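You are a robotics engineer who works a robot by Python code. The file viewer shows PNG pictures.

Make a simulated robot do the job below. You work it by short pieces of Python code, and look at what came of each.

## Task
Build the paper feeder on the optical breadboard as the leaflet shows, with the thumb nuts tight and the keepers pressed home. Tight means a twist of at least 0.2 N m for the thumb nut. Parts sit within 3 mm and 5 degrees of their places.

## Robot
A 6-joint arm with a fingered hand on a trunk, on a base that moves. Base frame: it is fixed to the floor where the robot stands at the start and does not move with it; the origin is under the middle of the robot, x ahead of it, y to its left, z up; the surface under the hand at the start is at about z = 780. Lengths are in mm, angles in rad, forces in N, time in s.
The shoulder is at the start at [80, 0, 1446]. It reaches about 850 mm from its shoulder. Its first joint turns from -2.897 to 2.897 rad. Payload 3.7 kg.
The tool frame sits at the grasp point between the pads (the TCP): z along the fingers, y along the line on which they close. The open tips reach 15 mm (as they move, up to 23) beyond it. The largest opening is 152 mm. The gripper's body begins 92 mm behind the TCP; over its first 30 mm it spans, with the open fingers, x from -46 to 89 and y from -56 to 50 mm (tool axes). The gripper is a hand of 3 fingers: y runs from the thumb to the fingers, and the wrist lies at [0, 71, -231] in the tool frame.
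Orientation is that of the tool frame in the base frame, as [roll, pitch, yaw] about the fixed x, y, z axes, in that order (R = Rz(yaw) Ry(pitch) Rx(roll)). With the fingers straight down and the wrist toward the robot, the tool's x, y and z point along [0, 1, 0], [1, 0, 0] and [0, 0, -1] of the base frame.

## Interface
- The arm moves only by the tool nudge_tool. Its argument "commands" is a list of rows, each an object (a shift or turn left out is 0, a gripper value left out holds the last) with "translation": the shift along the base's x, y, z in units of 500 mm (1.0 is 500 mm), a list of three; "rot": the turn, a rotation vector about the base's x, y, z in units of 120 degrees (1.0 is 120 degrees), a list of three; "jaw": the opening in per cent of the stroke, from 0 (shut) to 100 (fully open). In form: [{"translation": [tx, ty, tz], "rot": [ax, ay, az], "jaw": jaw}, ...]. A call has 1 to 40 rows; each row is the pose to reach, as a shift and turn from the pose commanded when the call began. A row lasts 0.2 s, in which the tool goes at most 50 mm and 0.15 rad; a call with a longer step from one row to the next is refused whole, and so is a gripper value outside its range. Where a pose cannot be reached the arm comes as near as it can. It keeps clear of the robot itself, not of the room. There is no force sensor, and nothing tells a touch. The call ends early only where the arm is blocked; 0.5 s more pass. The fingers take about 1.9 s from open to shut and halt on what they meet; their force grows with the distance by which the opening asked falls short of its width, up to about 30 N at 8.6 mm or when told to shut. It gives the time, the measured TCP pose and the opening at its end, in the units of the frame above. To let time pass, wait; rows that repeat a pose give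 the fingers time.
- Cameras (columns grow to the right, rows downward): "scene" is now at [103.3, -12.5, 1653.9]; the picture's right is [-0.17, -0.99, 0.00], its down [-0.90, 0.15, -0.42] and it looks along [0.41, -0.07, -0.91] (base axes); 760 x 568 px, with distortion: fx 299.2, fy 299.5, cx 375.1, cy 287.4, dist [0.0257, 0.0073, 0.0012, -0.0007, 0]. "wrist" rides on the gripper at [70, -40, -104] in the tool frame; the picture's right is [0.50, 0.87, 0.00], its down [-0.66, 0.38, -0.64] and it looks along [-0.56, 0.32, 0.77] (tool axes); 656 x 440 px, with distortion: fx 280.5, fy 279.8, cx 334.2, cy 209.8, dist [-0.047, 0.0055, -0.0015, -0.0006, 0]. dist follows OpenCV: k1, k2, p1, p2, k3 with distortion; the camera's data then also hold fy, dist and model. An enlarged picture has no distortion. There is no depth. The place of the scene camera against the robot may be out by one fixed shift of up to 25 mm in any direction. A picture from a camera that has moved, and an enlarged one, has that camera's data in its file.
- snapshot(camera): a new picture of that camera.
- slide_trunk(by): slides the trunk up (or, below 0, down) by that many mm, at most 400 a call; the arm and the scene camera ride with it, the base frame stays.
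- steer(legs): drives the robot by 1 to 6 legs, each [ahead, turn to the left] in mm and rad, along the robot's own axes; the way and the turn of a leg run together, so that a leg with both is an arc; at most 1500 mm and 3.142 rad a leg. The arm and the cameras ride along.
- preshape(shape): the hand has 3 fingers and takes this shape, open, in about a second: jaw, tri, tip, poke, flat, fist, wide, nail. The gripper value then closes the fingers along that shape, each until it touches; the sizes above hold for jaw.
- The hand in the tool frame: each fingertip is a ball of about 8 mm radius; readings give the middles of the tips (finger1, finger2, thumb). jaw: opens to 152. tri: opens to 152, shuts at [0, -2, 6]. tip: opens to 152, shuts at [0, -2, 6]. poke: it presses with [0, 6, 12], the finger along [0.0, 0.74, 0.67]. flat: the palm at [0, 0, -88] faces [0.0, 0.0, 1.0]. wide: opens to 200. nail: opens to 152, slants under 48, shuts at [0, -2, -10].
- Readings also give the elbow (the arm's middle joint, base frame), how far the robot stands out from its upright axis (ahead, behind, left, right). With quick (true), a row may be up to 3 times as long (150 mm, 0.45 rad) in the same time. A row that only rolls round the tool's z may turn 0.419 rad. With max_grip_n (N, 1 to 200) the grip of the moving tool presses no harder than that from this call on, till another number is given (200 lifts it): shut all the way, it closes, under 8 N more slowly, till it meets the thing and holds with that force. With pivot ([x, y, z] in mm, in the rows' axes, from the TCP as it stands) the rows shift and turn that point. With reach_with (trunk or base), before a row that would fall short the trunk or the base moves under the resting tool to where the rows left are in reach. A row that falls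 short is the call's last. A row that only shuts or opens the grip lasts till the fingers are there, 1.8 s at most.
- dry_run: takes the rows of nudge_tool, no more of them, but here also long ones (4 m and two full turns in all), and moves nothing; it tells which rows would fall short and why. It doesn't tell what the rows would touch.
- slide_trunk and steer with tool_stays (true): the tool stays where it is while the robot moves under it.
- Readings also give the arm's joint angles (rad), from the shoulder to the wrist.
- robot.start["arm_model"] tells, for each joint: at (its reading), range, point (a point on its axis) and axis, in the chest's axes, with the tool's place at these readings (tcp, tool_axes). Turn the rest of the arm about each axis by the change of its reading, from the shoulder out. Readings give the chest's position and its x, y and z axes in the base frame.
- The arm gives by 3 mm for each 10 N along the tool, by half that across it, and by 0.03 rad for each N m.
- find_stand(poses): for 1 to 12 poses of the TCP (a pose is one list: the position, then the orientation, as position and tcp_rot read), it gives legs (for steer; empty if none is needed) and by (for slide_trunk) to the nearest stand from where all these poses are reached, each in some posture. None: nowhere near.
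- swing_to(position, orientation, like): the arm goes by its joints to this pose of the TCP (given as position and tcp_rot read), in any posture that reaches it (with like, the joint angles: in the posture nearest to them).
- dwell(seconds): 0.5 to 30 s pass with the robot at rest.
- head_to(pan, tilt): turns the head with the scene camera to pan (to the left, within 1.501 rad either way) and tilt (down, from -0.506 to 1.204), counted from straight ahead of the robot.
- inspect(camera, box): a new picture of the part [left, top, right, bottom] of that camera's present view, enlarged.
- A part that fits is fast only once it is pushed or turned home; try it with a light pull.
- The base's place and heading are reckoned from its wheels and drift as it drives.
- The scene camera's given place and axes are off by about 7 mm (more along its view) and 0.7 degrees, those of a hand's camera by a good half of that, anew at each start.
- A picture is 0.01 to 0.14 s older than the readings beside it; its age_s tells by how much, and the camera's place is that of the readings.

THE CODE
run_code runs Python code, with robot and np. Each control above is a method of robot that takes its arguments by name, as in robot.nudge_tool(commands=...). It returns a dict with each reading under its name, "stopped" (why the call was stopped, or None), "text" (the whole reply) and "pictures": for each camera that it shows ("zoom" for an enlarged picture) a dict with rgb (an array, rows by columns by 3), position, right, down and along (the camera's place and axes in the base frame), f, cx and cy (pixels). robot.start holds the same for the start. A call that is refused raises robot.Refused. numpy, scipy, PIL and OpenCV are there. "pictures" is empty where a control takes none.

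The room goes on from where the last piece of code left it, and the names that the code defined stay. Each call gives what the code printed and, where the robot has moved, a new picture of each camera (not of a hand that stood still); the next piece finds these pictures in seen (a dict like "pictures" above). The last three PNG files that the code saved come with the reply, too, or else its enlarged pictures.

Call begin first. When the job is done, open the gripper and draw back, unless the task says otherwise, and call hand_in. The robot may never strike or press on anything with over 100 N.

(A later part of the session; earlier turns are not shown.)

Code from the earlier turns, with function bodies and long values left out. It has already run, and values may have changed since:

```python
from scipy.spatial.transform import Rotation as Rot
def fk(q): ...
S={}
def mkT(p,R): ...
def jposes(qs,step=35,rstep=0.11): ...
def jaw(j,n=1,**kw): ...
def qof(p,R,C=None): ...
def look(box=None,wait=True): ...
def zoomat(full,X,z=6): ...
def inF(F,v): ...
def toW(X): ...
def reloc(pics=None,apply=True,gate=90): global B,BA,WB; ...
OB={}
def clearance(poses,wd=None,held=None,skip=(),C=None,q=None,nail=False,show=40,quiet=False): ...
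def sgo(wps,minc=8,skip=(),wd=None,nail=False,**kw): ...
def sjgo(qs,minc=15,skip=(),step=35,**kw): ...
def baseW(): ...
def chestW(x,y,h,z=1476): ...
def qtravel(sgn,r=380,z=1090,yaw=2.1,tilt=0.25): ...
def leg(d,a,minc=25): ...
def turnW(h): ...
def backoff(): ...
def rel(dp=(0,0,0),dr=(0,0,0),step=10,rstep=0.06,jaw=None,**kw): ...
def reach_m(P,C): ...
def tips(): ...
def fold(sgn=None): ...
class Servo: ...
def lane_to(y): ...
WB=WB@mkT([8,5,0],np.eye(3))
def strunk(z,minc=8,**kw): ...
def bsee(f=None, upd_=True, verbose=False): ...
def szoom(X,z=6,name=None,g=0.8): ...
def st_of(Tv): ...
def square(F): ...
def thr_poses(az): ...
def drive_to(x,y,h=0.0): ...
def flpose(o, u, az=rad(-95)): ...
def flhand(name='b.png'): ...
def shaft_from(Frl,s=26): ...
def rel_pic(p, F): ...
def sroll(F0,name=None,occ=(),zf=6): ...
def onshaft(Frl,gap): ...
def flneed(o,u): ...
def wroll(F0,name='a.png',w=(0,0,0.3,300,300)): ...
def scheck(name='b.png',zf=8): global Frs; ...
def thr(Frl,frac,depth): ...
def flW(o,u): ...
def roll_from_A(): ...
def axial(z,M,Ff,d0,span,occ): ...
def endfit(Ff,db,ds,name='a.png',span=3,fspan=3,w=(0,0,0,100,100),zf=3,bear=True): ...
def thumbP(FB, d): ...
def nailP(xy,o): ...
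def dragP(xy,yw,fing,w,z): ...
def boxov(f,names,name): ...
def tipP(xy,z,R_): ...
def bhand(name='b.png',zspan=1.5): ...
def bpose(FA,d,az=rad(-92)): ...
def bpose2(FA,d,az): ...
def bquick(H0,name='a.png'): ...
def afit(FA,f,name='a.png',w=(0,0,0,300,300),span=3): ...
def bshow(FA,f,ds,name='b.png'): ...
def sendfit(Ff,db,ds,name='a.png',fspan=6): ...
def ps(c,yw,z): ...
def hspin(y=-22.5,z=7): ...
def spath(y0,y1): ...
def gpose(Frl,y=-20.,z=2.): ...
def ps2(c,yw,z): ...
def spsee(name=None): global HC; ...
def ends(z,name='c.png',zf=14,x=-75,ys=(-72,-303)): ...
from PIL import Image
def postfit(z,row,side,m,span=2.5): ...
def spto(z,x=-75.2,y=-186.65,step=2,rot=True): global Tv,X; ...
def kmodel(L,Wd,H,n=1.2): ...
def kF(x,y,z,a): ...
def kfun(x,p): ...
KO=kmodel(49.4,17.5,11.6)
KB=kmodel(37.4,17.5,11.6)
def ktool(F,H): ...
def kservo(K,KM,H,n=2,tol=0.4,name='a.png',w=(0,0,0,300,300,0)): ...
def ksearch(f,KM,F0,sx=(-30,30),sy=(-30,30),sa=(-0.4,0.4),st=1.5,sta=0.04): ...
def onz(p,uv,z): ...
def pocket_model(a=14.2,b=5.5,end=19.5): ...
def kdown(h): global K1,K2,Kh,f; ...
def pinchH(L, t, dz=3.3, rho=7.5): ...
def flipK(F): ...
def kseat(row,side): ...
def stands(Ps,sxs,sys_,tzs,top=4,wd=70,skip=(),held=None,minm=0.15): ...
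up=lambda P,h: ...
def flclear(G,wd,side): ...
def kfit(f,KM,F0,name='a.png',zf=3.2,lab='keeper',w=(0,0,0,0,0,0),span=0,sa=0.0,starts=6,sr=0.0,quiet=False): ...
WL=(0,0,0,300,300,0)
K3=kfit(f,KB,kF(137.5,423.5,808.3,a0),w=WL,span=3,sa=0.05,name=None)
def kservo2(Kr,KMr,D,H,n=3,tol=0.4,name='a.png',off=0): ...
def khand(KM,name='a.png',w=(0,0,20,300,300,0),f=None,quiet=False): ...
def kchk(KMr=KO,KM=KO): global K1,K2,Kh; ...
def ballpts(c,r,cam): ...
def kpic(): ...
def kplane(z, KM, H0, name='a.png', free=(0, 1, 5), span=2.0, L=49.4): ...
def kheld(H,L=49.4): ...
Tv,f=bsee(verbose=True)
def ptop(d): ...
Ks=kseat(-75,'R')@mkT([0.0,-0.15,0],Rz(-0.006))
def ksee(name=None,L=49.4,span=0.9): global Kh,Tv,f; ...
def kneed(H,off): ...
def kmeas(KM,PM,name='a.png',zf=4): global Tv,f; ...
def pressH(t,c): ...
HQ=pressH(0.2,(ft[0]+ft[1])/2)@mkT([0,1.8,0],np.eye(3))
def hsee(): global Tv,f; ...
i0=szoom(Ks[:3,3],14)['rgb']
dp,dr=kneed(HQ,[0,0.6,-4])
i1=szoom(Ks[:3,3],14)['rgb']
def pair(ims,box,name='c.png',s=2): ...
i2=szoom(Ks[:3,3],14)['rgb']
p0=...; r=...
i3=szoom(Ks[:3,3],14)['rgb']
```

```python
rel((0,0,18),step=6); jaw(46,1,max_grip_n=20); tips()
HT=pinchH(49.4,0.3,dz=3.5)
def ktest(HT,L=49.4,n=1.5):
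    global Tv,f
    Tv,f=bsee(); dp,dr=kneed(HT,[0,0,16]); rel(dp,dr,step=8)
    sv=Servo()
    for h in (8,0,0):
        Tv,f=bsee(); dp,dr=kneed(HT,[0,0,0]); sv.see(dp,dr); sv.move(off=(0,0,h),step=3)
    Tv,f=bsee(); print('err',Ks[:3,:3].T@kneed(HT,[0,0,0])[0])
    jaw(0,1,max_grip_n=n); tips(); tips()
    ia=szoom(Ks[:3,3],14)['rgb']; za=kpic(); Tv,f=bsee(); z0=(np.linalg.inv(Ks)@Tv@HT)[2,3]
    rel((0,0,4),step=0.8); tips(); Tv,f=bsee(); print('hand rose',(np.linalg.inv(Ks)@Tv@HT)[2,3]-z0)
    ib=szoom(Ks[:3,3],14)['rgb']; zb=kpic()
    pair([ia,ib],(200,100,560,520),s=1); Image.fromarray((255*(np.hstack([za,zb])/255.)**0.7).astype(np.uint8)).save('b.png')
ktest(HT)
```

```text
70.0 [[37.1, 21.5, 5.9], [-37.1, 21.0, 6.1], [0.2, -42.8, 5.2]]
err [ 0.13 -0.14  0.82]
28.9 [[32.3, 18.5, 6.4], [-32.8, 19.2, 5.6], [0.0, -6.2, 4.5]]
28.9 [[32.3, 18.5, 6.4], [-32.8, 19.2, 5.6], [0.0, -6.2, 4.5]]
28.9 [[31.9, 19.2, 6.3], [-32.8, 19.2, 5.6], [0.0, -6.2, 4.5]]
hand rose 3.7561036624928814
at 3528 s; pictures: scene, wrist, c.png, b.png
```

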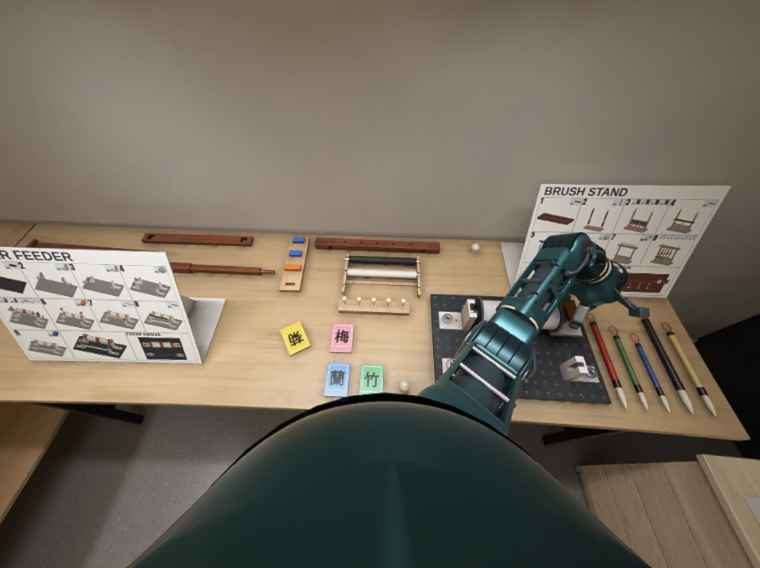

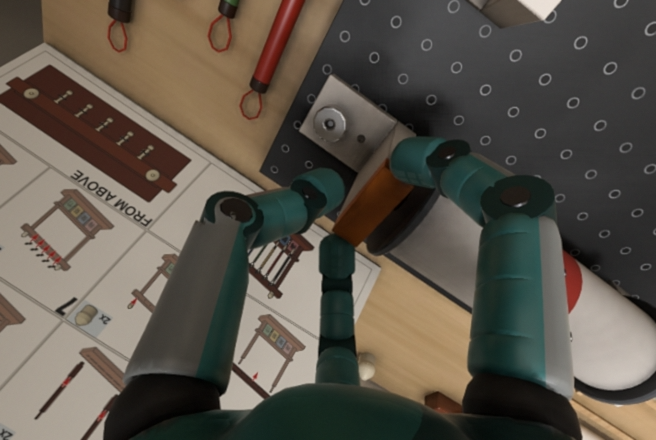

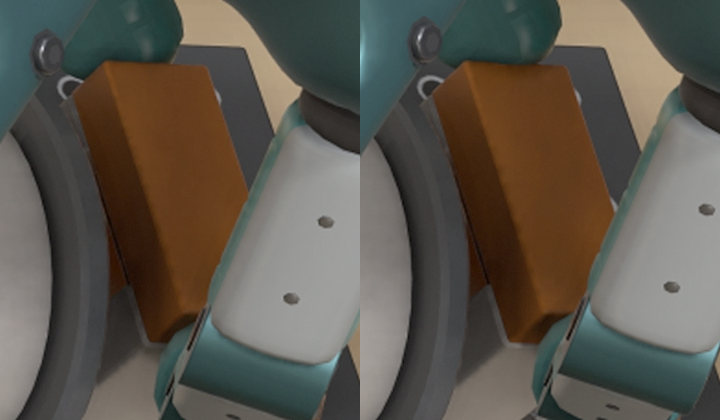

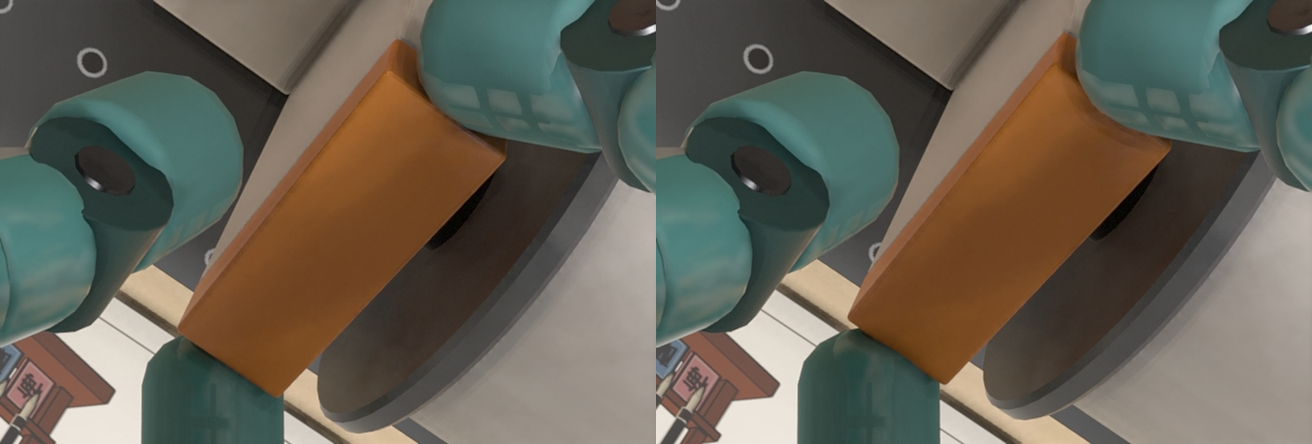

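```python
jaw(46,1,max_grip_n=20); tips()
def ktest2(HT,n=5,lift=3):
    global Tv,f
    sv=Servo()
    for h in (0,0):
        Tv,f=bsee(); dp,dr=kneed(HT,[0,0,0]); sv.see(dp,dr); sv.move(off=(0,0,h),step=3)
    Tv,f=bsee(); print('err',Ks[:3,:3].T@kneed(HT,[0,0,0])[0])
    jaw(0,1,max_grip_n=n); tips(); tips()
    ia=szoom(Ks[:3,3],14)['rgb']; za=kpic(); Tv,f=bsee(); z0=(np.linalg.inv(Ks)@Tv@HT)[2,3]
    rel((0,0,lift),step=0.8); tips(); Tv,f=bsee(); print('hand rose',(np.linalg.inv(Ks)@Tv@HT)[2,3]-z0)
    ib=szoom(Ks[:3,3],14)['rgb']; zb=kpic()
    pair([ia,ib],(200,100,560,520),s=1); Image.fromarray((255*(np.hstack([za,zb])/255.)**0.7).astype(np.uint8)).save('b.png')
ktest2(HT)
```

```text
69.1 [[37.9, 20.8, 6.2], [-36.9, 21.6, 5.0], [0.7, -43.0, 5.9]]
err [-0.18  0.1  -0.55]
29.0 [[31.1, 18.3, 5.3], [-30.4, 17.8, 6.4], [0.5, -4.6, 2.9]]
29.0 [[31.1, 18.3, 5.3], [-30.4, 17.8, 6.4], [0.5, -4.6, 2.9]]
28.9 [[32.3, 17.5, 5.7], [-30.4, 17.8, 6.4], [0.5, -4.6, 2.9]]
hand rose 1.6257903920268948
at 3547 s; pictures: scene, wrist, c.png, b.png
```

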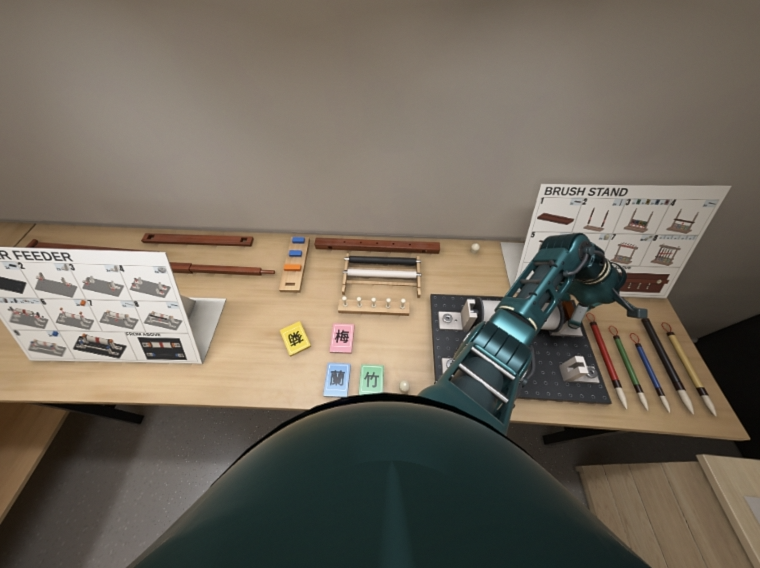

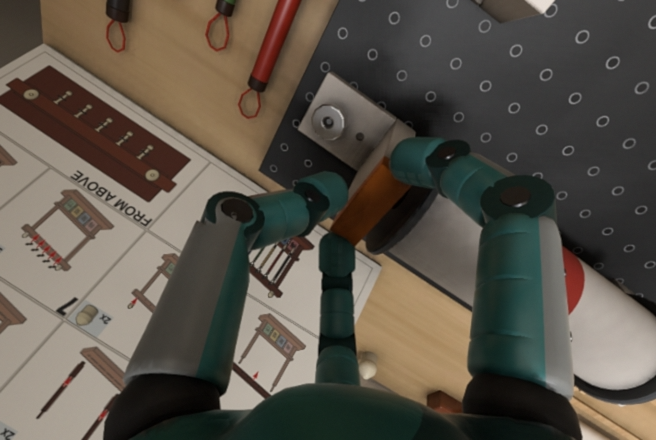

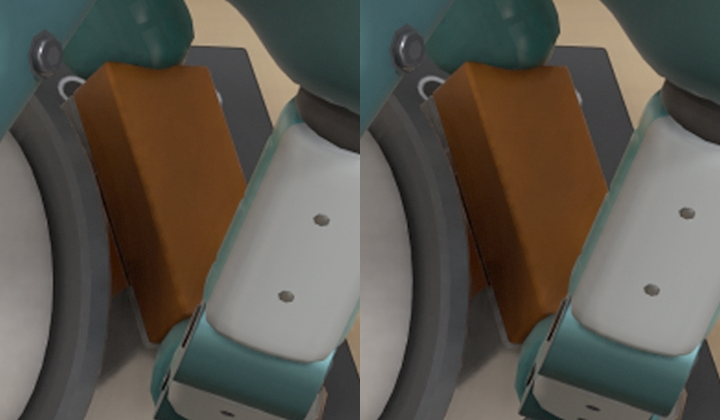

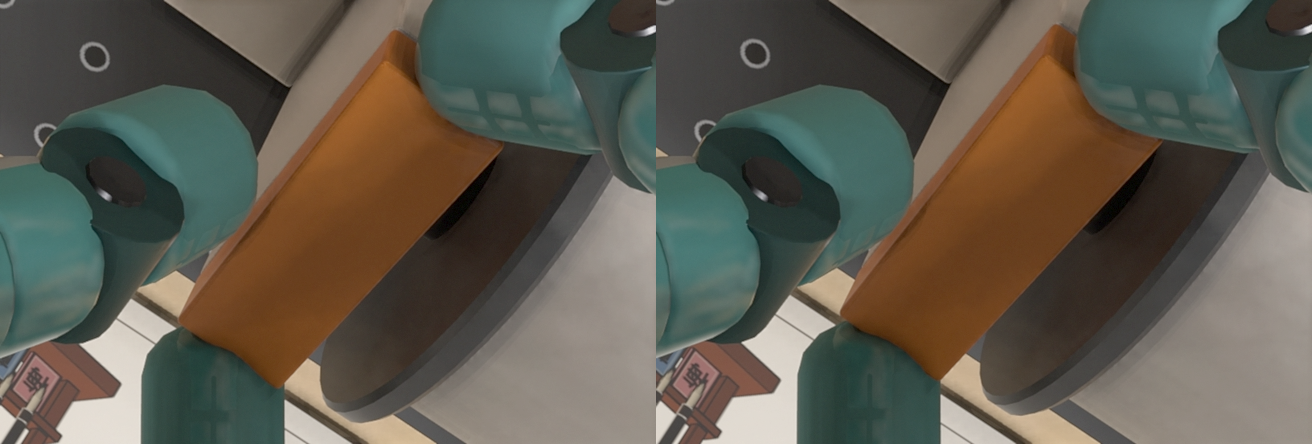

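```python
jaw(46,1,max_grip_n=20); tips()
OB['kTR']=('b',np.linalg.inv(WB)@Ks@mkT([0,0,-6],np.eye(3)),np.array([25,9,6.]))
sgo([(S['p']+[0,0,70],S['R'])],minc=-3,step=12)
fold(-1)
sz=szoom(Ks[:3,3],10,'c.png',g=0.8)
backoff(); lane_to(560); turnW(0); reloc(); b=baseW(); leg(-545-b[0],0); reloc(); print(baseW())
```

```text
69.8 [[38.5, 21.6, 6.0], [-36.7, 20.9, 5.7], [-0.1, -42.5, 5.4]]
clear: kTR 8(f10@0), flB 10(f10@0), TR 19(f10@0), roll 20(f10@0), shaft 34(f10@0)
clear: 
reloc: 481 of 1898, turn 0.0035, shift [  9.18 -14.67] at [-78. 218.] spread [155. 488.]
reloc: 546 of 2166, turn -0.0001, shift [-2.8  -0.47] at [-59. 239.] spread [156. 512.]
[-543.32  562.11   -0.02]
at 3585 s; pictures: scene, wrist, c.png
```

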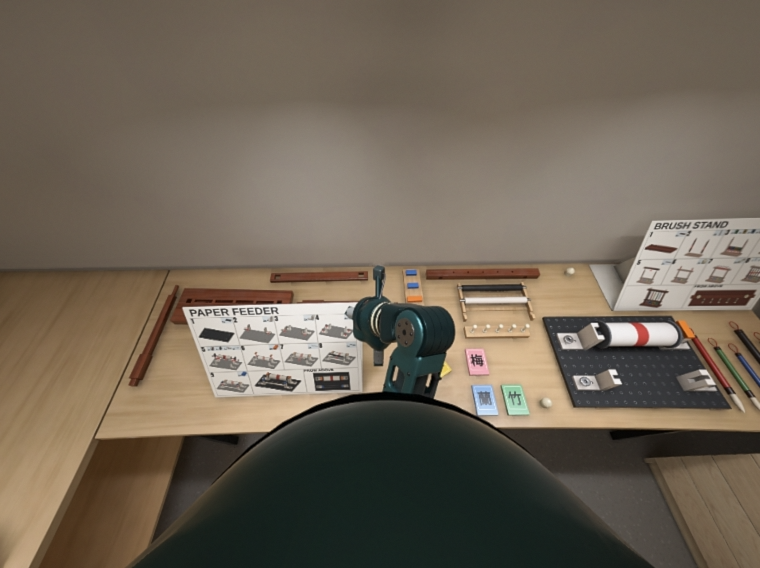

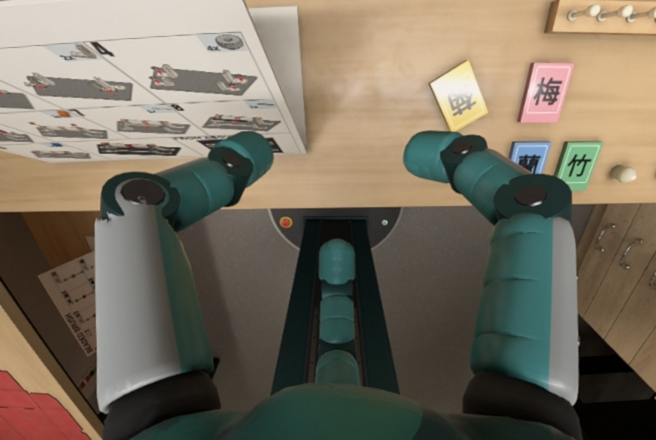

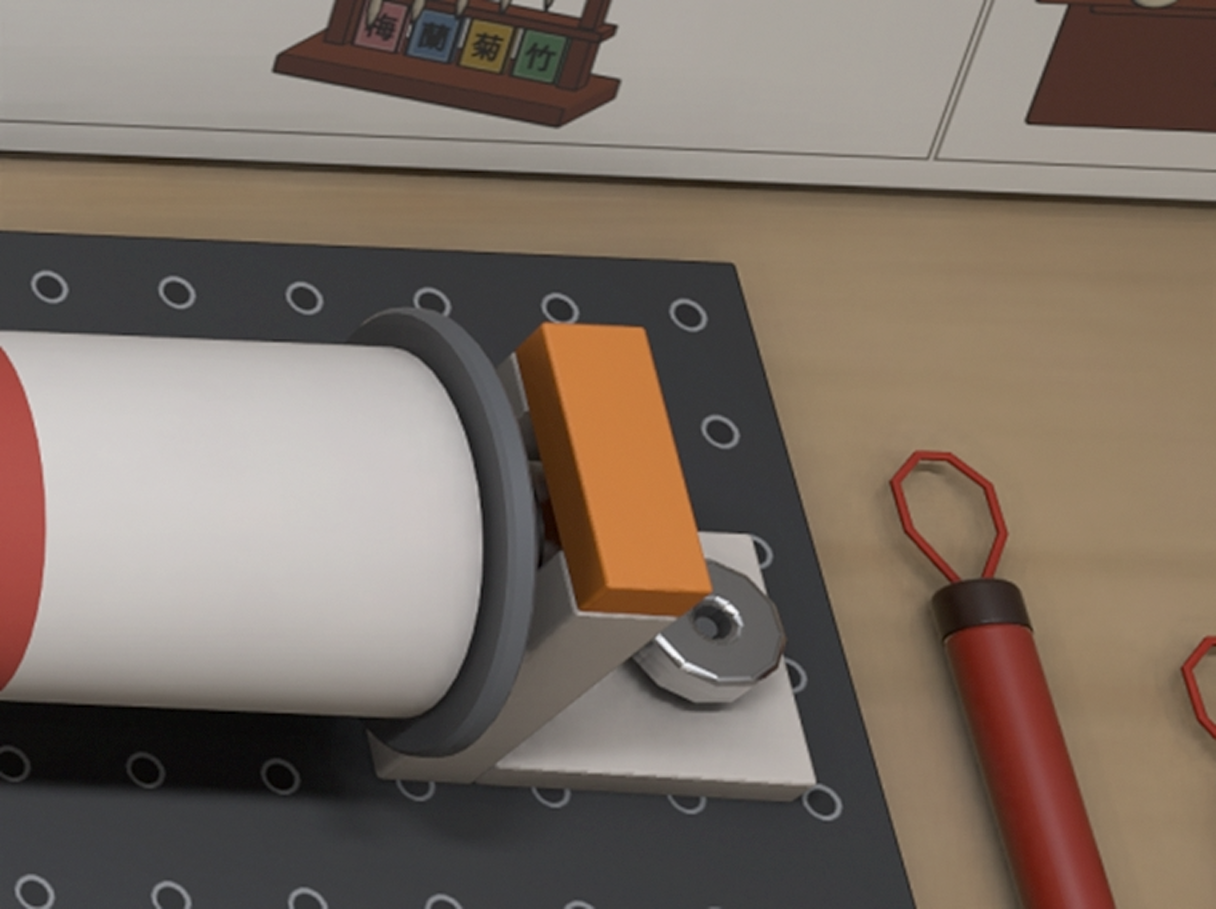

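```python
a0=-np.pi/2+0.017
HP=pinchH(49.4,0.4,dz=1.8); K2=kF(82.8,424.3,808.3,a0); G=ktool(K2,HP); b=baseW()
for tz in (1350,1390,1430):
    C=chestW(*b,tz); print(tz,[round(float(reach_m(up(G,h),C)[0]),2) for h in (0,30,90)]); clearance([up(G,h) for h in (0,90)],C=C,wd=70,skip=('krack',),show=60)
print(reach_m(up(G,110),S['C']))
```

```text
1350 [0.56, 0.46, 0.31]
clear: post1t 12(f20@0), table 15(f10@0), post1 41(f21@0), bar1 55(th0@0)
1390 [0.52, 0.57, 0.4]
clear: post1t 12(f20@0), table 15(f10@0), post1 41(f21@0), bar1 55(th0@0)
1430 [0.07, 0.45, 0.54]
clear: post1t 12(f20@0), table 15(f10@0), post1 41(f21@0), bar1 55(th0@0)
(np.float64(0.5788387986113311), array([ 0.31,  0.43,  0.  ,  1.03,  0.71, -0.48,  2.33]))
at 3585 s; pictures: none, as the robot has not moved
```

```python
jaw(45,1)
sjgo([qof(*up(G,110))],step=28); strunk(1390); sgo([up(G,24)],minc=5,step=15)
KR=HP[:3,:3]
f=look()
K3=kfit(f,KB,kF(137.2,425.3,808.3,a0),w=WL,span=3,sa=0.025,name='b.png')
K4=kfit(f,KB,kF(191.7,426.3,808.3,a0),w=WL,span=3,sa=0.025,name=None)
K2=kfit(f,KO,K3@mkT([0,-54.6,0],np.eye(3)),w=(0,0,30,500,500,0),span=0)
```

```text
clear: leaf1 9(th0@4)
Traceback (most recent call last):
  File "code420", line 2, in <module>
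    sjgo([qof(*up(G,110))],step=28); strunk(1390); sgo([up(G,24)],minc=5,step=15)
    ~~~~^^^^^^^^^^^^^^^^^^^^^^^^^^^
  File "code42", line 55, in sjgo
    if c<minc: raise Exception('too close')
               ^^^^^^^^^^^^^^^^^^^^^^^^^^^^
Exception: too close
at 3586 s; pictures: scene, wrist
```

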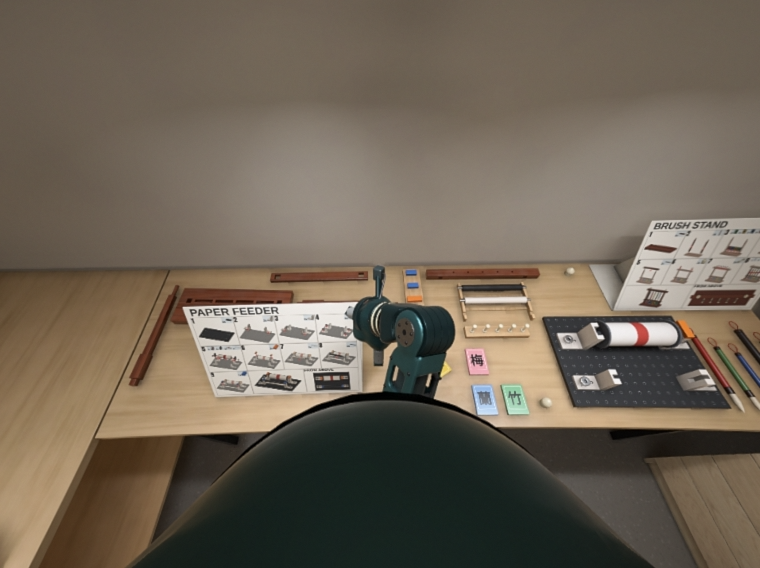

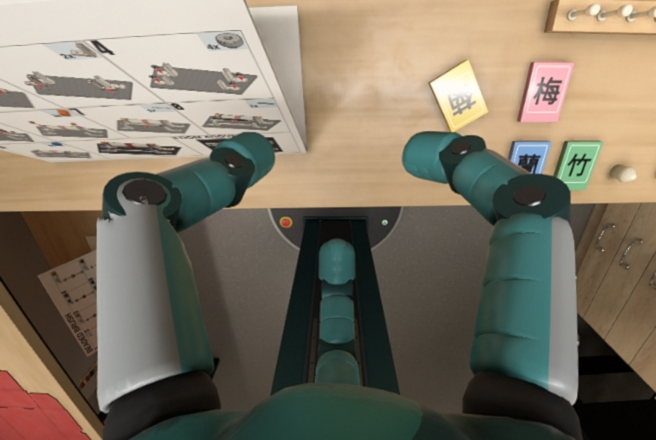

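```python
qa=S['q'].copy(); qa[0]+=0.35 if False else 0
qg=qof(*up(G,110)); print(S['q'],qg)
qa=S['q'].copy(); best=None
for s in (-0.4,0.4):
    qq=qa.copy(); qq[0]+=s; T=S['C']@fk(qq); print(s,toW(T[:3,3]))
    if toW(T[:3,3])[1]<500: best=qq
qsave=[best,qg]
clearance(jposes(qsave,15,0.08),show=80)
```

```text
[ 0.29 -0.05  0.    2.46  0.78 -1.85  2.17] [ 0.31  0.43  0.    1.02  0.71 -0.48  2.33]
-0.4 [-186.09  672.69 1088.79]
0.4 [-190.38  438.18 1088.79]
clear: leaf1 69(th0@0)
at 3586 s; pictures: none, as the robot has not moved
```

```python
qsafe=best.copy()
sjgo(qsave,step=28); strunk(1390); sgo([up(G,24)],minc=5,step=15)
KR=HP[:3,:3]
f=look()
K3=kfit(f,KB,kF(137.2,425.3,808.3,a0),w=WL,span=3,sa=0.025,name='b.png')
K4=kfit(f,KB,kF(191.7,426.3,808.3,a0),w=WL,span=3,sa=0.025,name=None)
K2=kfit(f,KO,K3@mkT([0,-54.6,0],np.eye(3)),w=(0,0,30,500,500,0),span=0)
```

```text
clear: 
clear: krack 11(f10@5), post1t 28(f20@5), table 39(f10@5)
keeper W [135.78 427.55 808.26] yaw -1.546 in tool [ -2.62 -21.37  47.82] rot [ 2. -8. -5.] fit 137/162
keeper W [190.51 429.15 807.52] yaw -1.538 in tool [ -3.25 -71.56  69.7 ] rot [  5. -18.  -8.] fit 139/162
keeper W [ 81.71 426.09 808.27] yaw -1.546 in tool [-2.12 28.49 26.86] rot [31. -7. -4.] fit 112/192
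at 3594 s; pictures: scene, wrist, b.png, a.png
```

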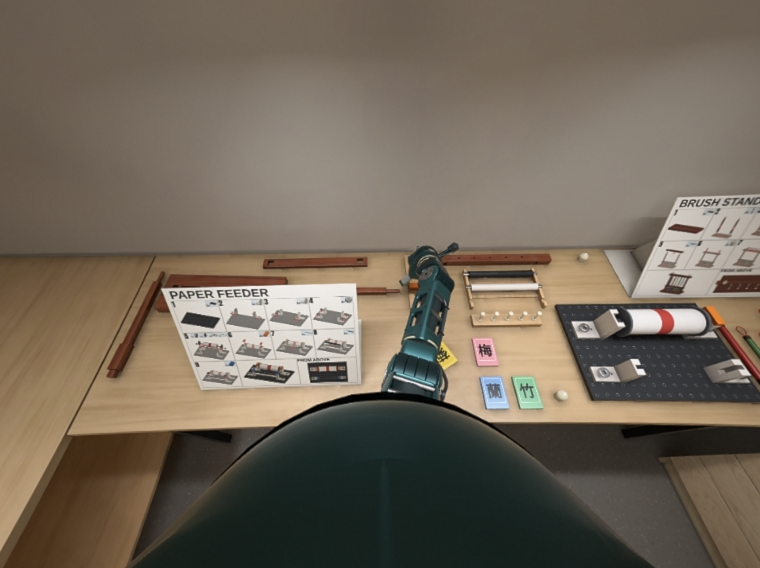

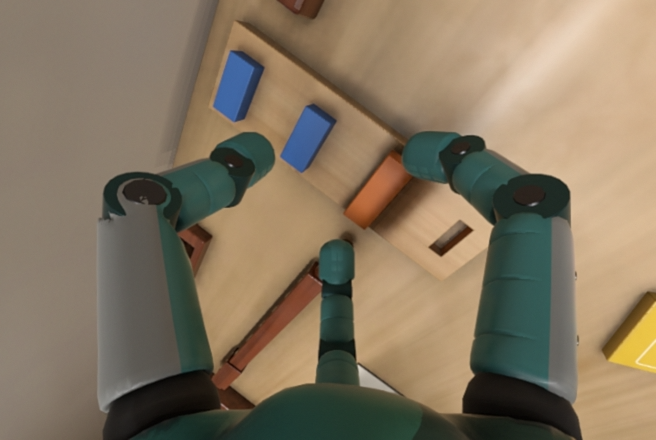

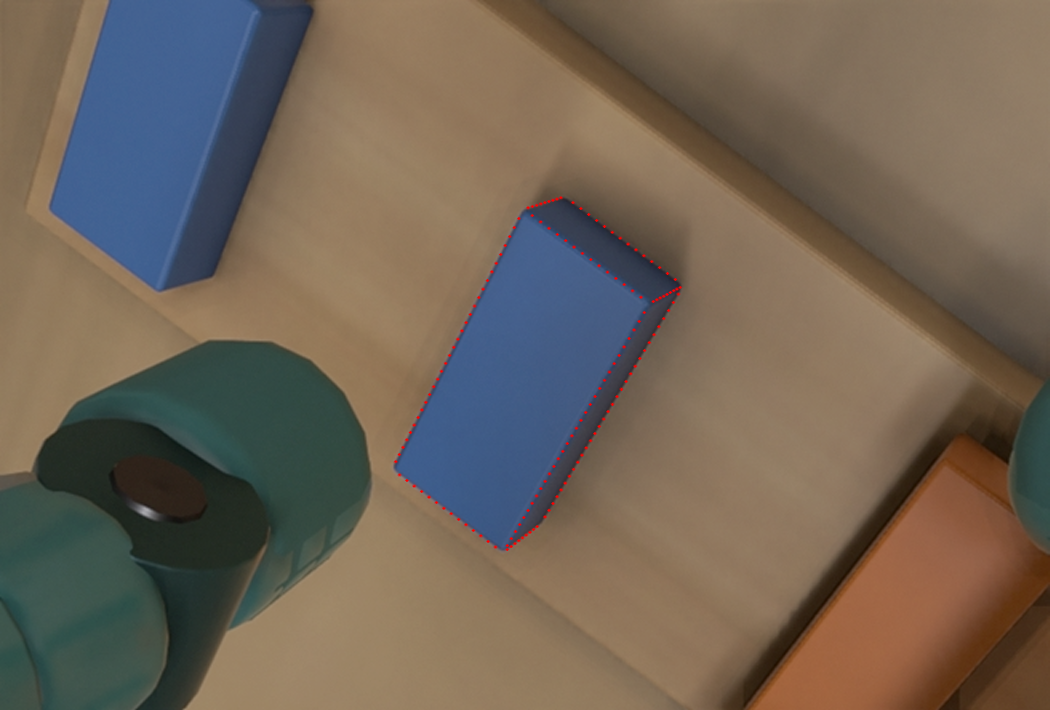

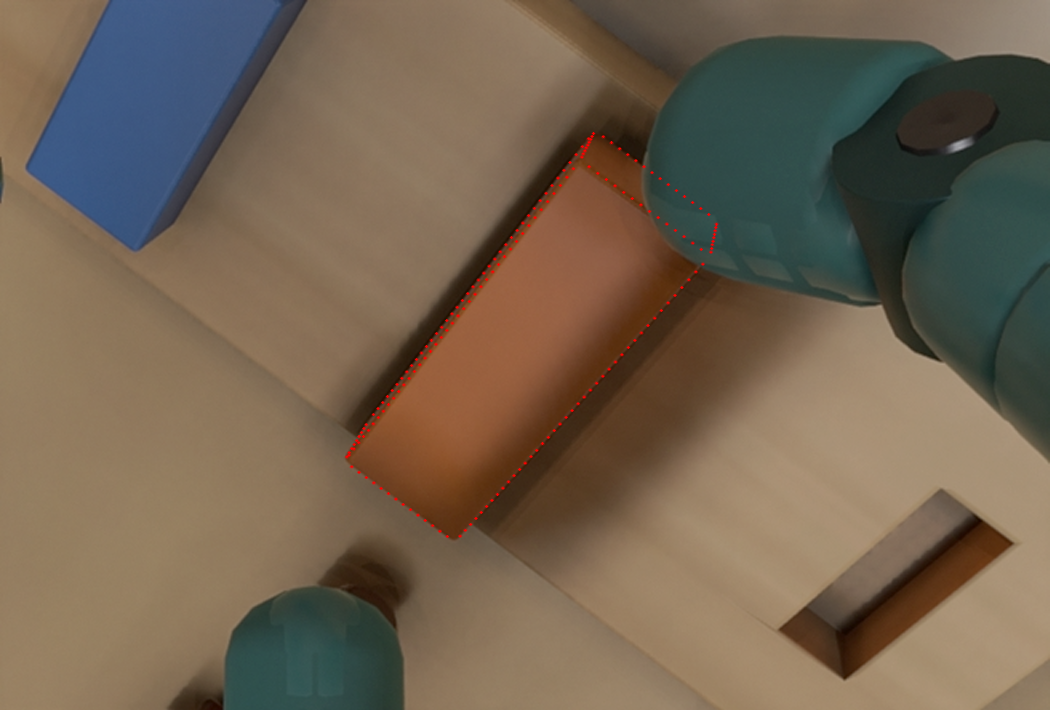

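```python
def level(F):
    x=WB[:3,:3].T@F[:3,0]; return kF(*toW(F[:3,3]),np.arctan2(x[1],x[0]))
K3=level(K3); K2=level(K2); D32=np.linalg.inv(K3)@K2
z=zoomat(f,inF(K2,[0,0,-4]),3.2)
print([toW(onz(z,np.array((362,575))/1.6,zz)) for zz in (790,795,800)], OB['post1t'])
def kservo2(Kr,KMr,D,H,n=3,tol=0.4,name='a.png',off=0):
    sv=Servo()
    for i in range(n+1):
        f=look(wait=i>0); Kr=level(kfit(f,KMr,Kr,name=name,w=WL,span=1.2,starts=3,quiet=True)); K=Kr@D; T=K@mkT([0,0,off],np.eye(3))@np.linalg.inv(H); dp=T[:3,3]-f['Tt'][:3,3]; dr=Rot.from_matrix(T[:3,:3]@f['Tt'][:3,:3].T).as_rotvec()
        print('ref',toW(Kr[:3,3]),'err',WB[:3,:3].T@dp,(dr*1000).round())
        if (np.abs(dp[:2]).max()<tol*1.8 and abs(dp[2])<tol and np.abs(dr).max()<0.012) or i==n: break
        sv.see(dp,dr); sv.move(step=4)
    return Kr,f
K3,f=kservo2(K3,KB,D32,HP,n=1,off=10)
```

```text
[array([ 76.1 , 476.62, 790.  ]), array([ 76.75, 472.95, 795.  ]), array([ 77.39, 469.29, 800.  ])] ('b', array([[  1.  ,   0.  ,   0.  ,  71.  ],
       [  0.  ,   1.  ,   0.  , 500.  ],
       [  0.  ,   0.  ,   1.  , 787.75],
       [  0.  ,   0.  ,   0.  ,   1.  ]]), array([ 6.  , 20.  , 10.75]))
ref [135.79 427.54 808.25] err [ -1.1    1.97 -14.86] [ 5. -3.  8.]
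ref [135.65 426.94 807.87] err [ 0.07 -0.13  0.37] [ 0.  3. -0.]
at 3596 s; pictures: scene, wrist, a.png
```

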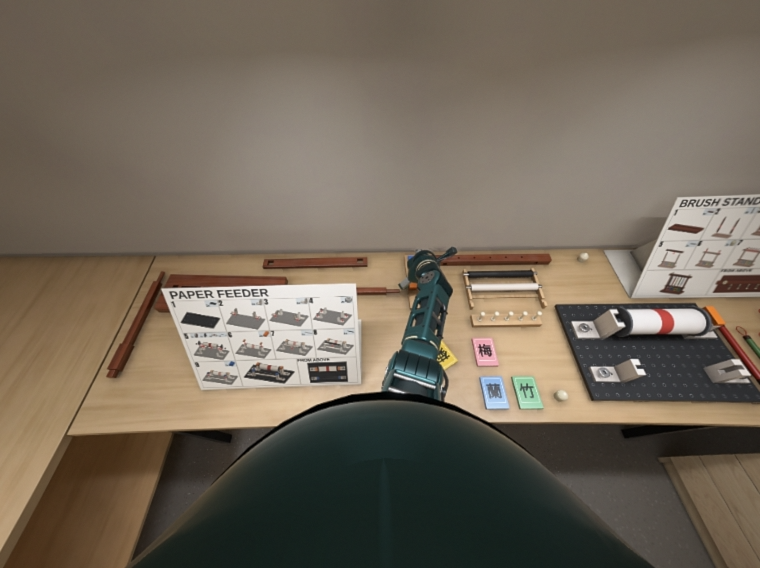

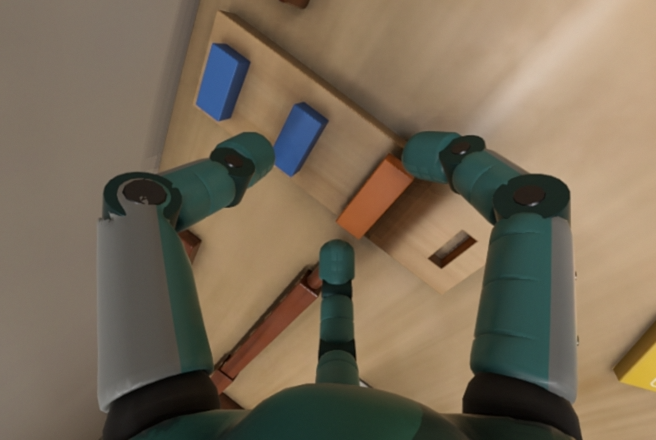

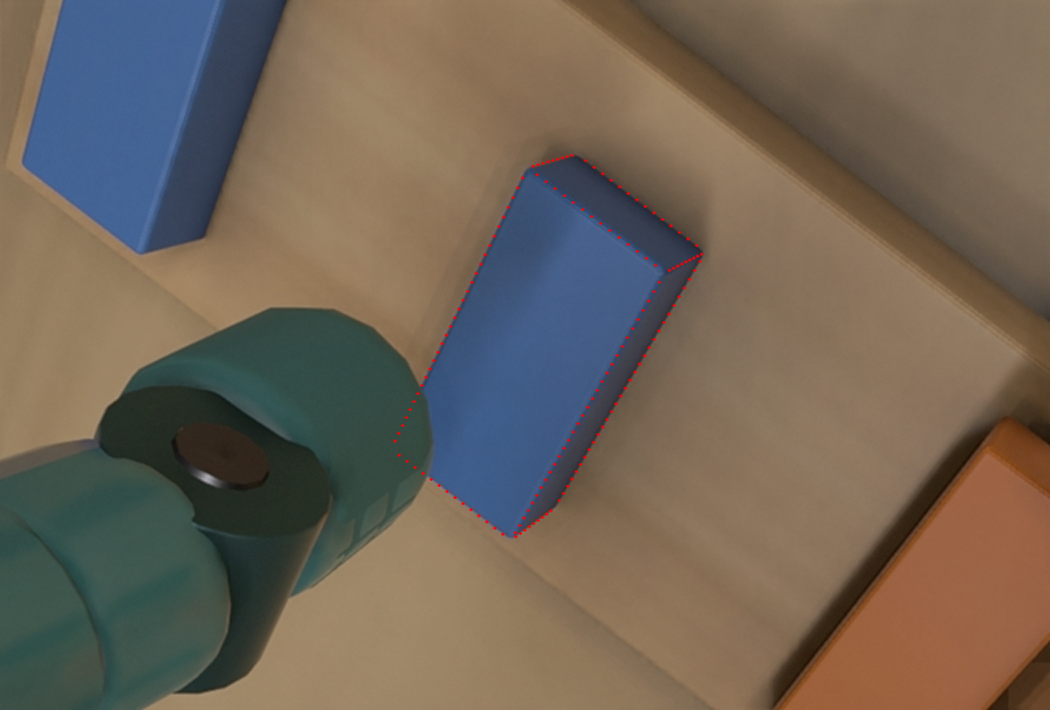

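```python
K3,f=kservo2(K3,KB,D32,HP,n=4,tol=0.3)
K2=K3@D32; Kpre=np.linalg.inv(f['Tt'])@K2; print(Kpre[:3,3],HP[:3,3])
z=zoomat(f,K2[:3,3],3.8); Kpre=kplane(z,KO,Kpre,name='b.png',span=1.2)
```

```text
ref [135.65 426.94 807.91] err [ 0.07 -0.14 -9.59] [ 0.  3. -0.]
ref [135.59 427.26 807.25] err [ 0.02 -0.18 -0.38] [-1.  2. -0.]
ref [135.68 427.27 807.36] err [ 0.18 -0.25 -0.22] [-1.  2. -0.]
[ 0.26 17.83  4.58] [ 0.   17.89  4.34]
in hand [-0.04 17.83  4.58] shift [-0.3, -0.0, 0.01]
at 3598 s; pictures: scene, wrist, a.png, b.png
```

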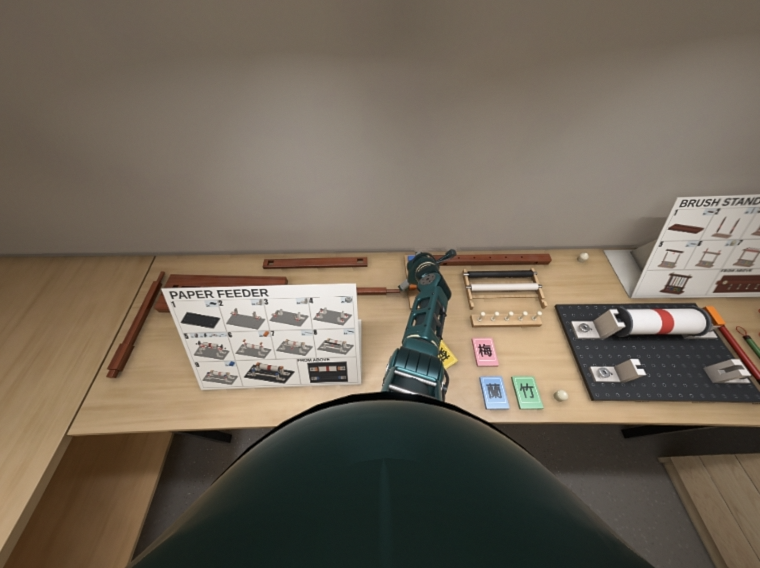

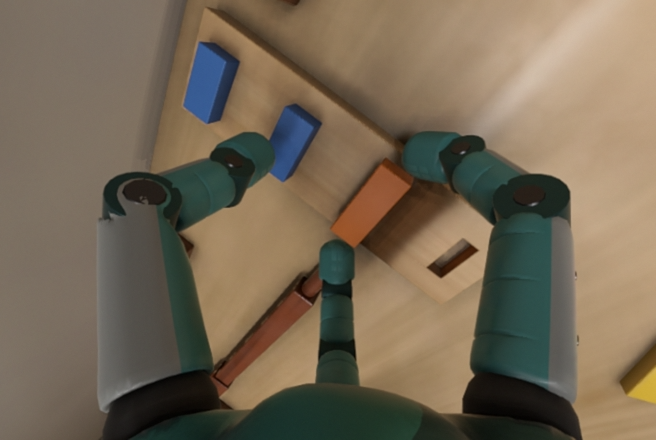

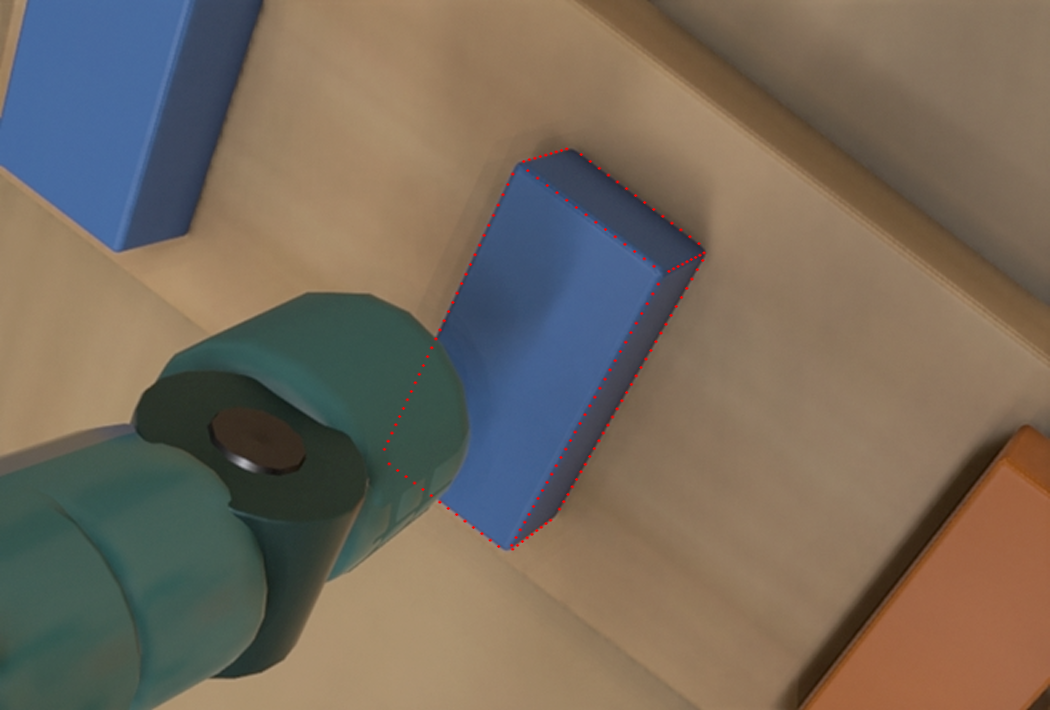

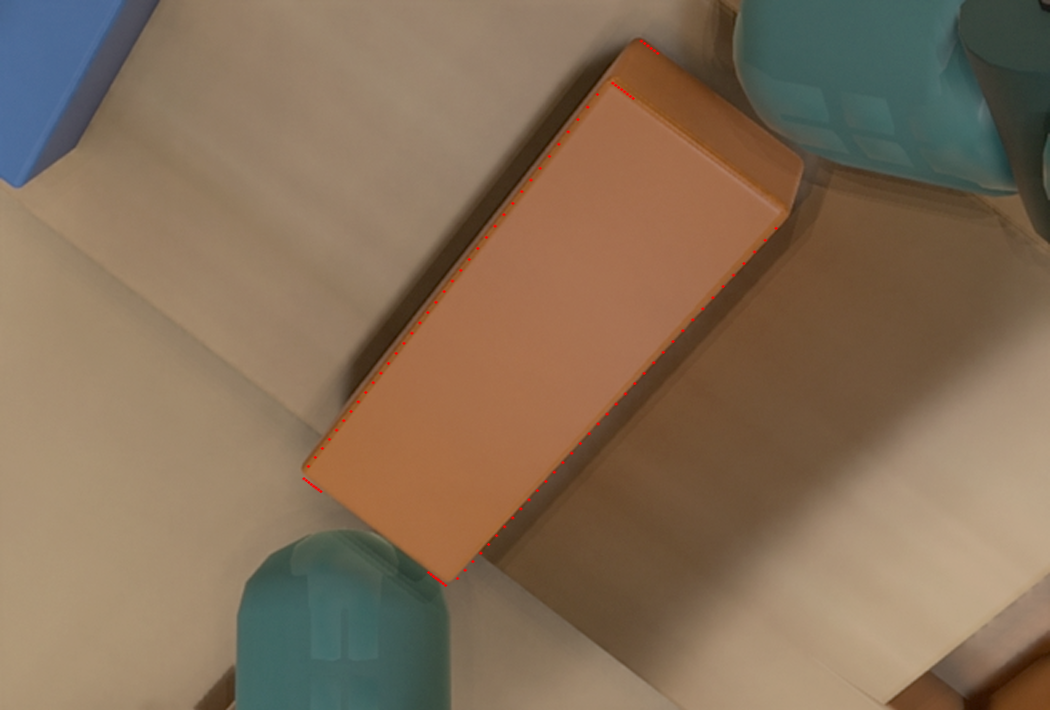

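```python
jaw(0,1,max_grip_n=7); tips()
rel((0,0,4),step=1); f=look(); K3=kfit(f,KB,K3,name=None,w=(0,0,0,30,30,0),span=2.4,starts=3)
z=zoomat(f,(f['Tt']@Kpre)[:3,3],3.8); Kh=kplane(z,KO,Kpre,name='b.png',span=1.5); print(toW((f['Tt']@Kh)[:3,3]))
```

```text
28.7 [[32.8, 19.4, 6.1], [-28.7, 16.1, 6.2], [-0.2, -1.1, 2.7]]
keeper W [135.36 427.51 808.47] yaw -1.552 in tool [  0.02 -30.98  27.53] rot [10. 18. -1.] fit 134/162
in hand [ 1.45 16.98  4.94] shift [1.5, 0.9, -0.03]
[ 82.43 424.75 810.48]
at 3608 s; pictures: scene, wrist, b.png
```

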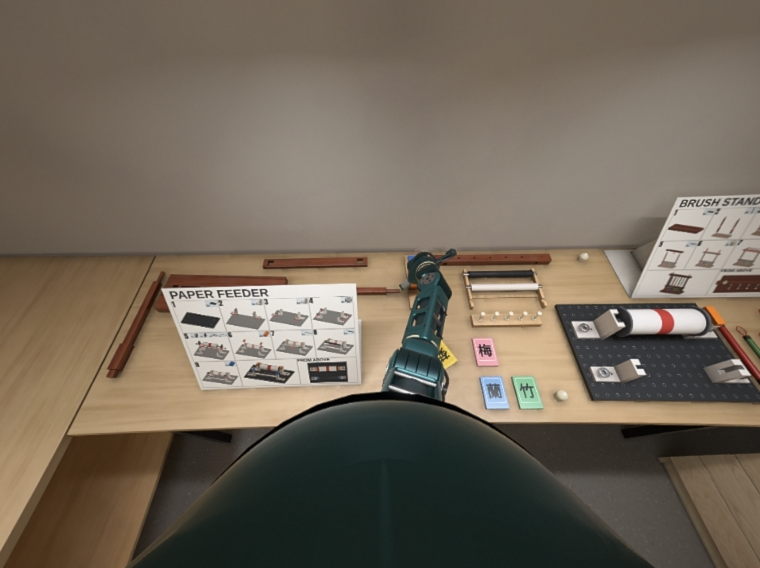

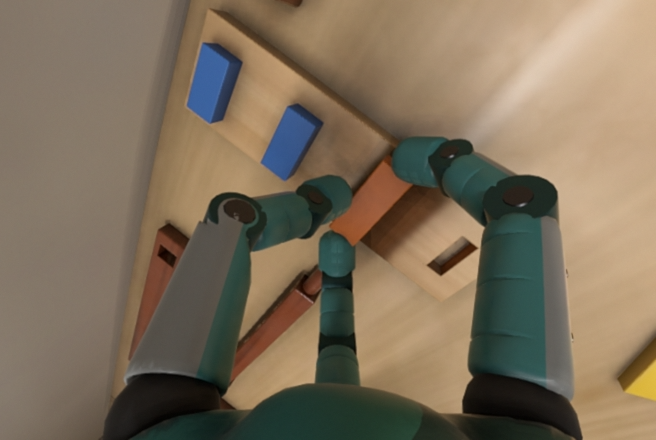

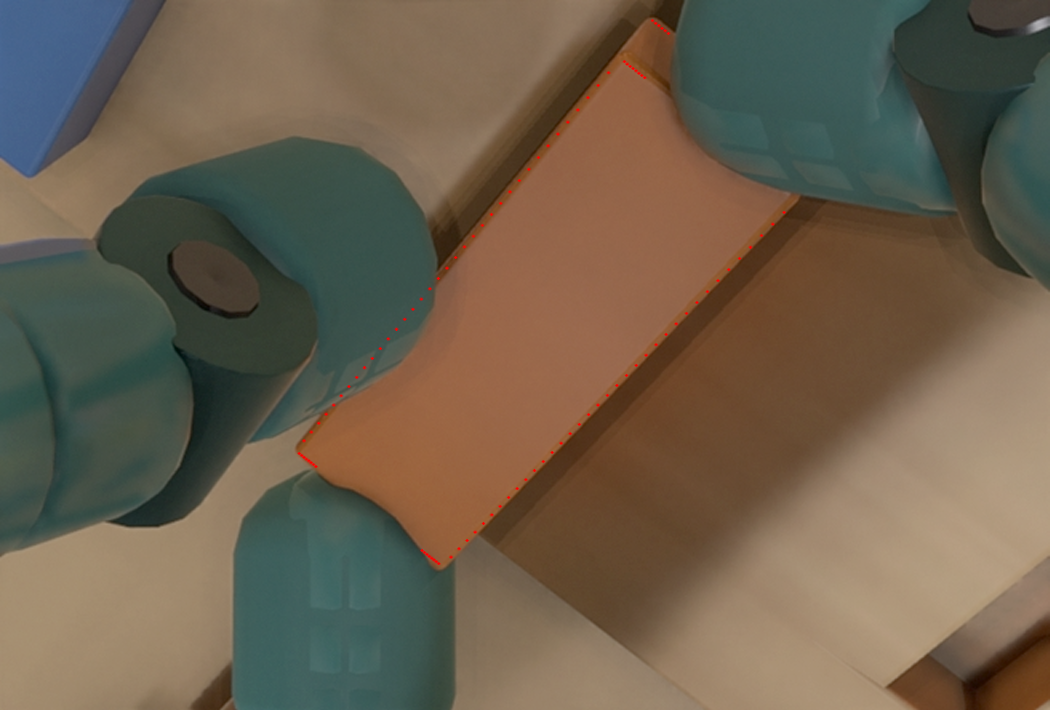

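```python
rel((0,0,10),step=2); f=look(); K3=kfit(f,KB,K3,name=None,w=(0,0,0,30,30,0),span=2.4,starts=3)
z=zoomat(f,(f['Tt']@Kpre)[:3,3],3.8); Kh=kplane(z,KO,Kh,name='b.png',span=0.9); print(toW((f['Tt']@Kh)[:3,3]))
S['held']=kheld(Kh)
Ks=kseat(-75,'L'); G=ktool(Ks,Kh)
o=stands([G,up(G,50),(G[0]+WB[:3,:3]@[10,32,38],G[1])],(-560,-600,-630),range(-320,-60,30),(1390,1430,1470),skip=('TL','TLs','flA'),top=8,wd=60)
```

```text
keeper W [135.32 427.35 808.3 ] yaw -1.549 in tool [ -0.14 -26.88  37.11] rot [6. 5. 0.] fit 132/162
in hand [ 1.44 17.26  4.82] shift [0.0, -0.3, 0.0]
[ 82.11 424.45 820.68]
m 0.58 (-600, -320, 1430) branch -1.0 c 10
m 0.53 (-630, -320, 1390) branch -1.0 c 10
m 0.52 (-560, -320, 1470) branch -1.0 c 10
m 0.52 (-560, -320, 1430) branch -1.0 c 10
m 0.51 (-600, -290, 1430) branch -1.0 c 10
m 0.51 (-600, -320, 1390) branch -1.0 c 10
m 0.50 (-560, -290, 1470) branch -1.0 c 10
m 0.49 (-560, -260, 1470) branch -1.0 c 10
at 3614 s; pictures: scene, wrist, b.png
```

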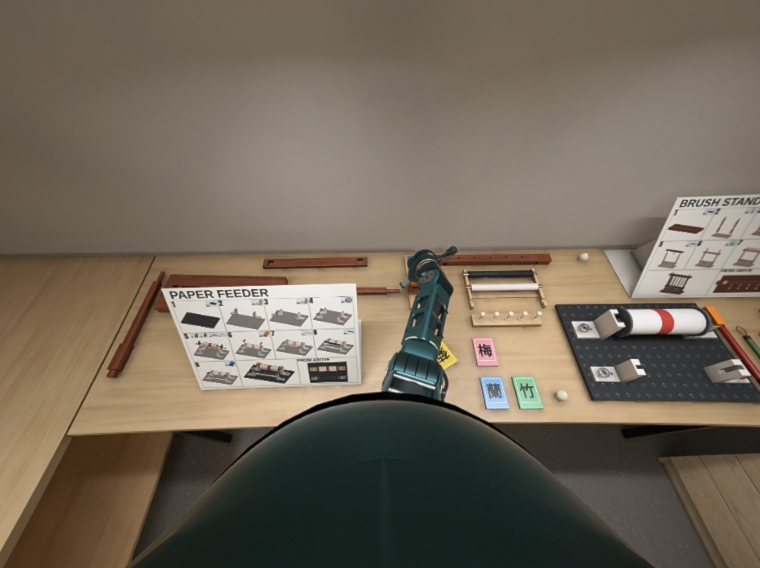

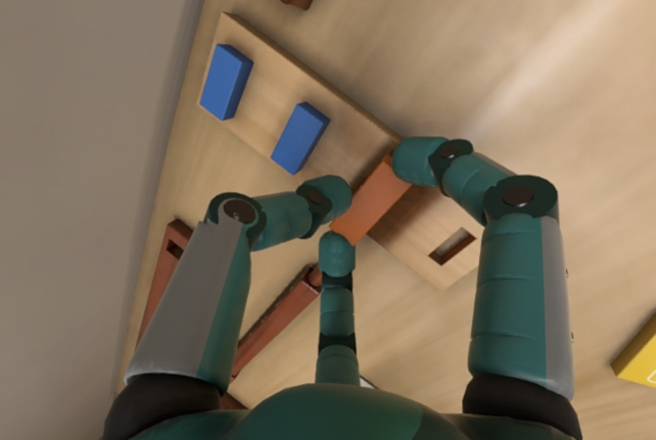

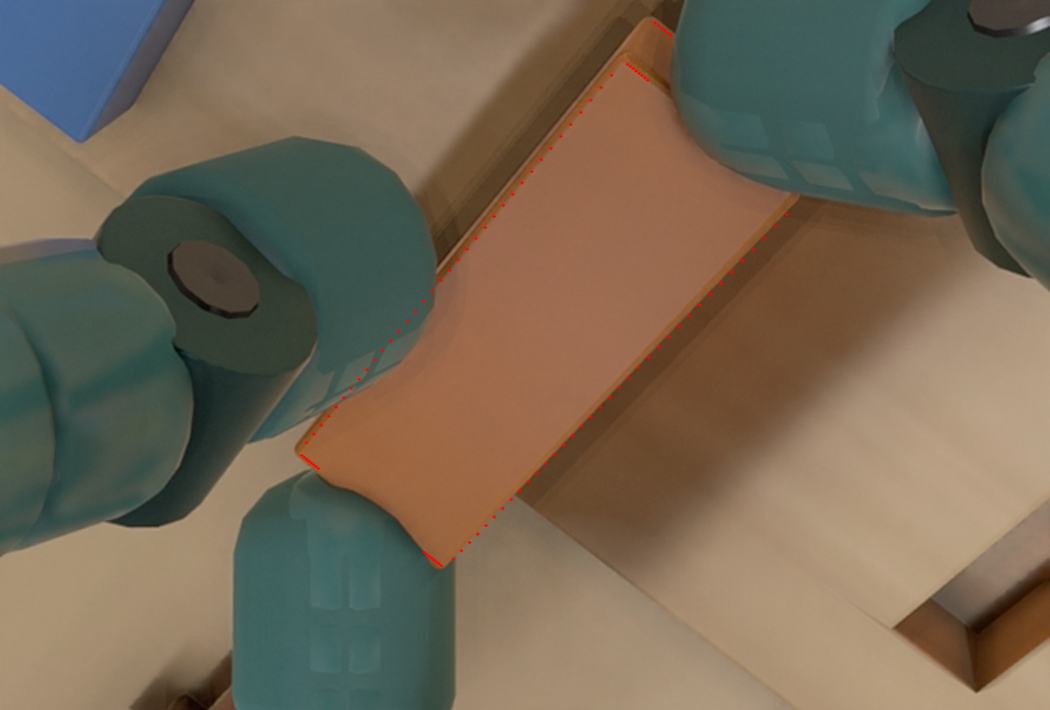

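```python
sgo([(S['p']+[0,0,90],S['R'])],minc=0,skip=('krack',),step=15)
strunk(1474); sjgo([qsafe,qtravel(-1)],step=20)
backoff(); lane_to(-262); turnW(0); reloc(); b=baseW(); leg(-570-b[0],0); reloc(); print(baseW())
f=look(wait=False); z=zoomat(f,(f['Tt']@Kpre)[:3,3],3.8); Kh2=kplane(z,KO,Kh,span=1.2)
```

```text
clear: table 33(held@0)
clear: 
reloc: 409 of 1013, turn 0.0073, shift [11.81 33.82] at [-84. 155.] spread [152. 392.]
reloc: 455 of 1098, turn 0.0007, shift [-2.6   0.75] at [-85. 132.] spread [145. 407.]
[-570.08 -232.88   -0.05]
in hand [ 1.76 16.3   5.23] shift [0.3, 1.05, 0.0]
at 3660 s; pictures: scene, wrist, a.png
```

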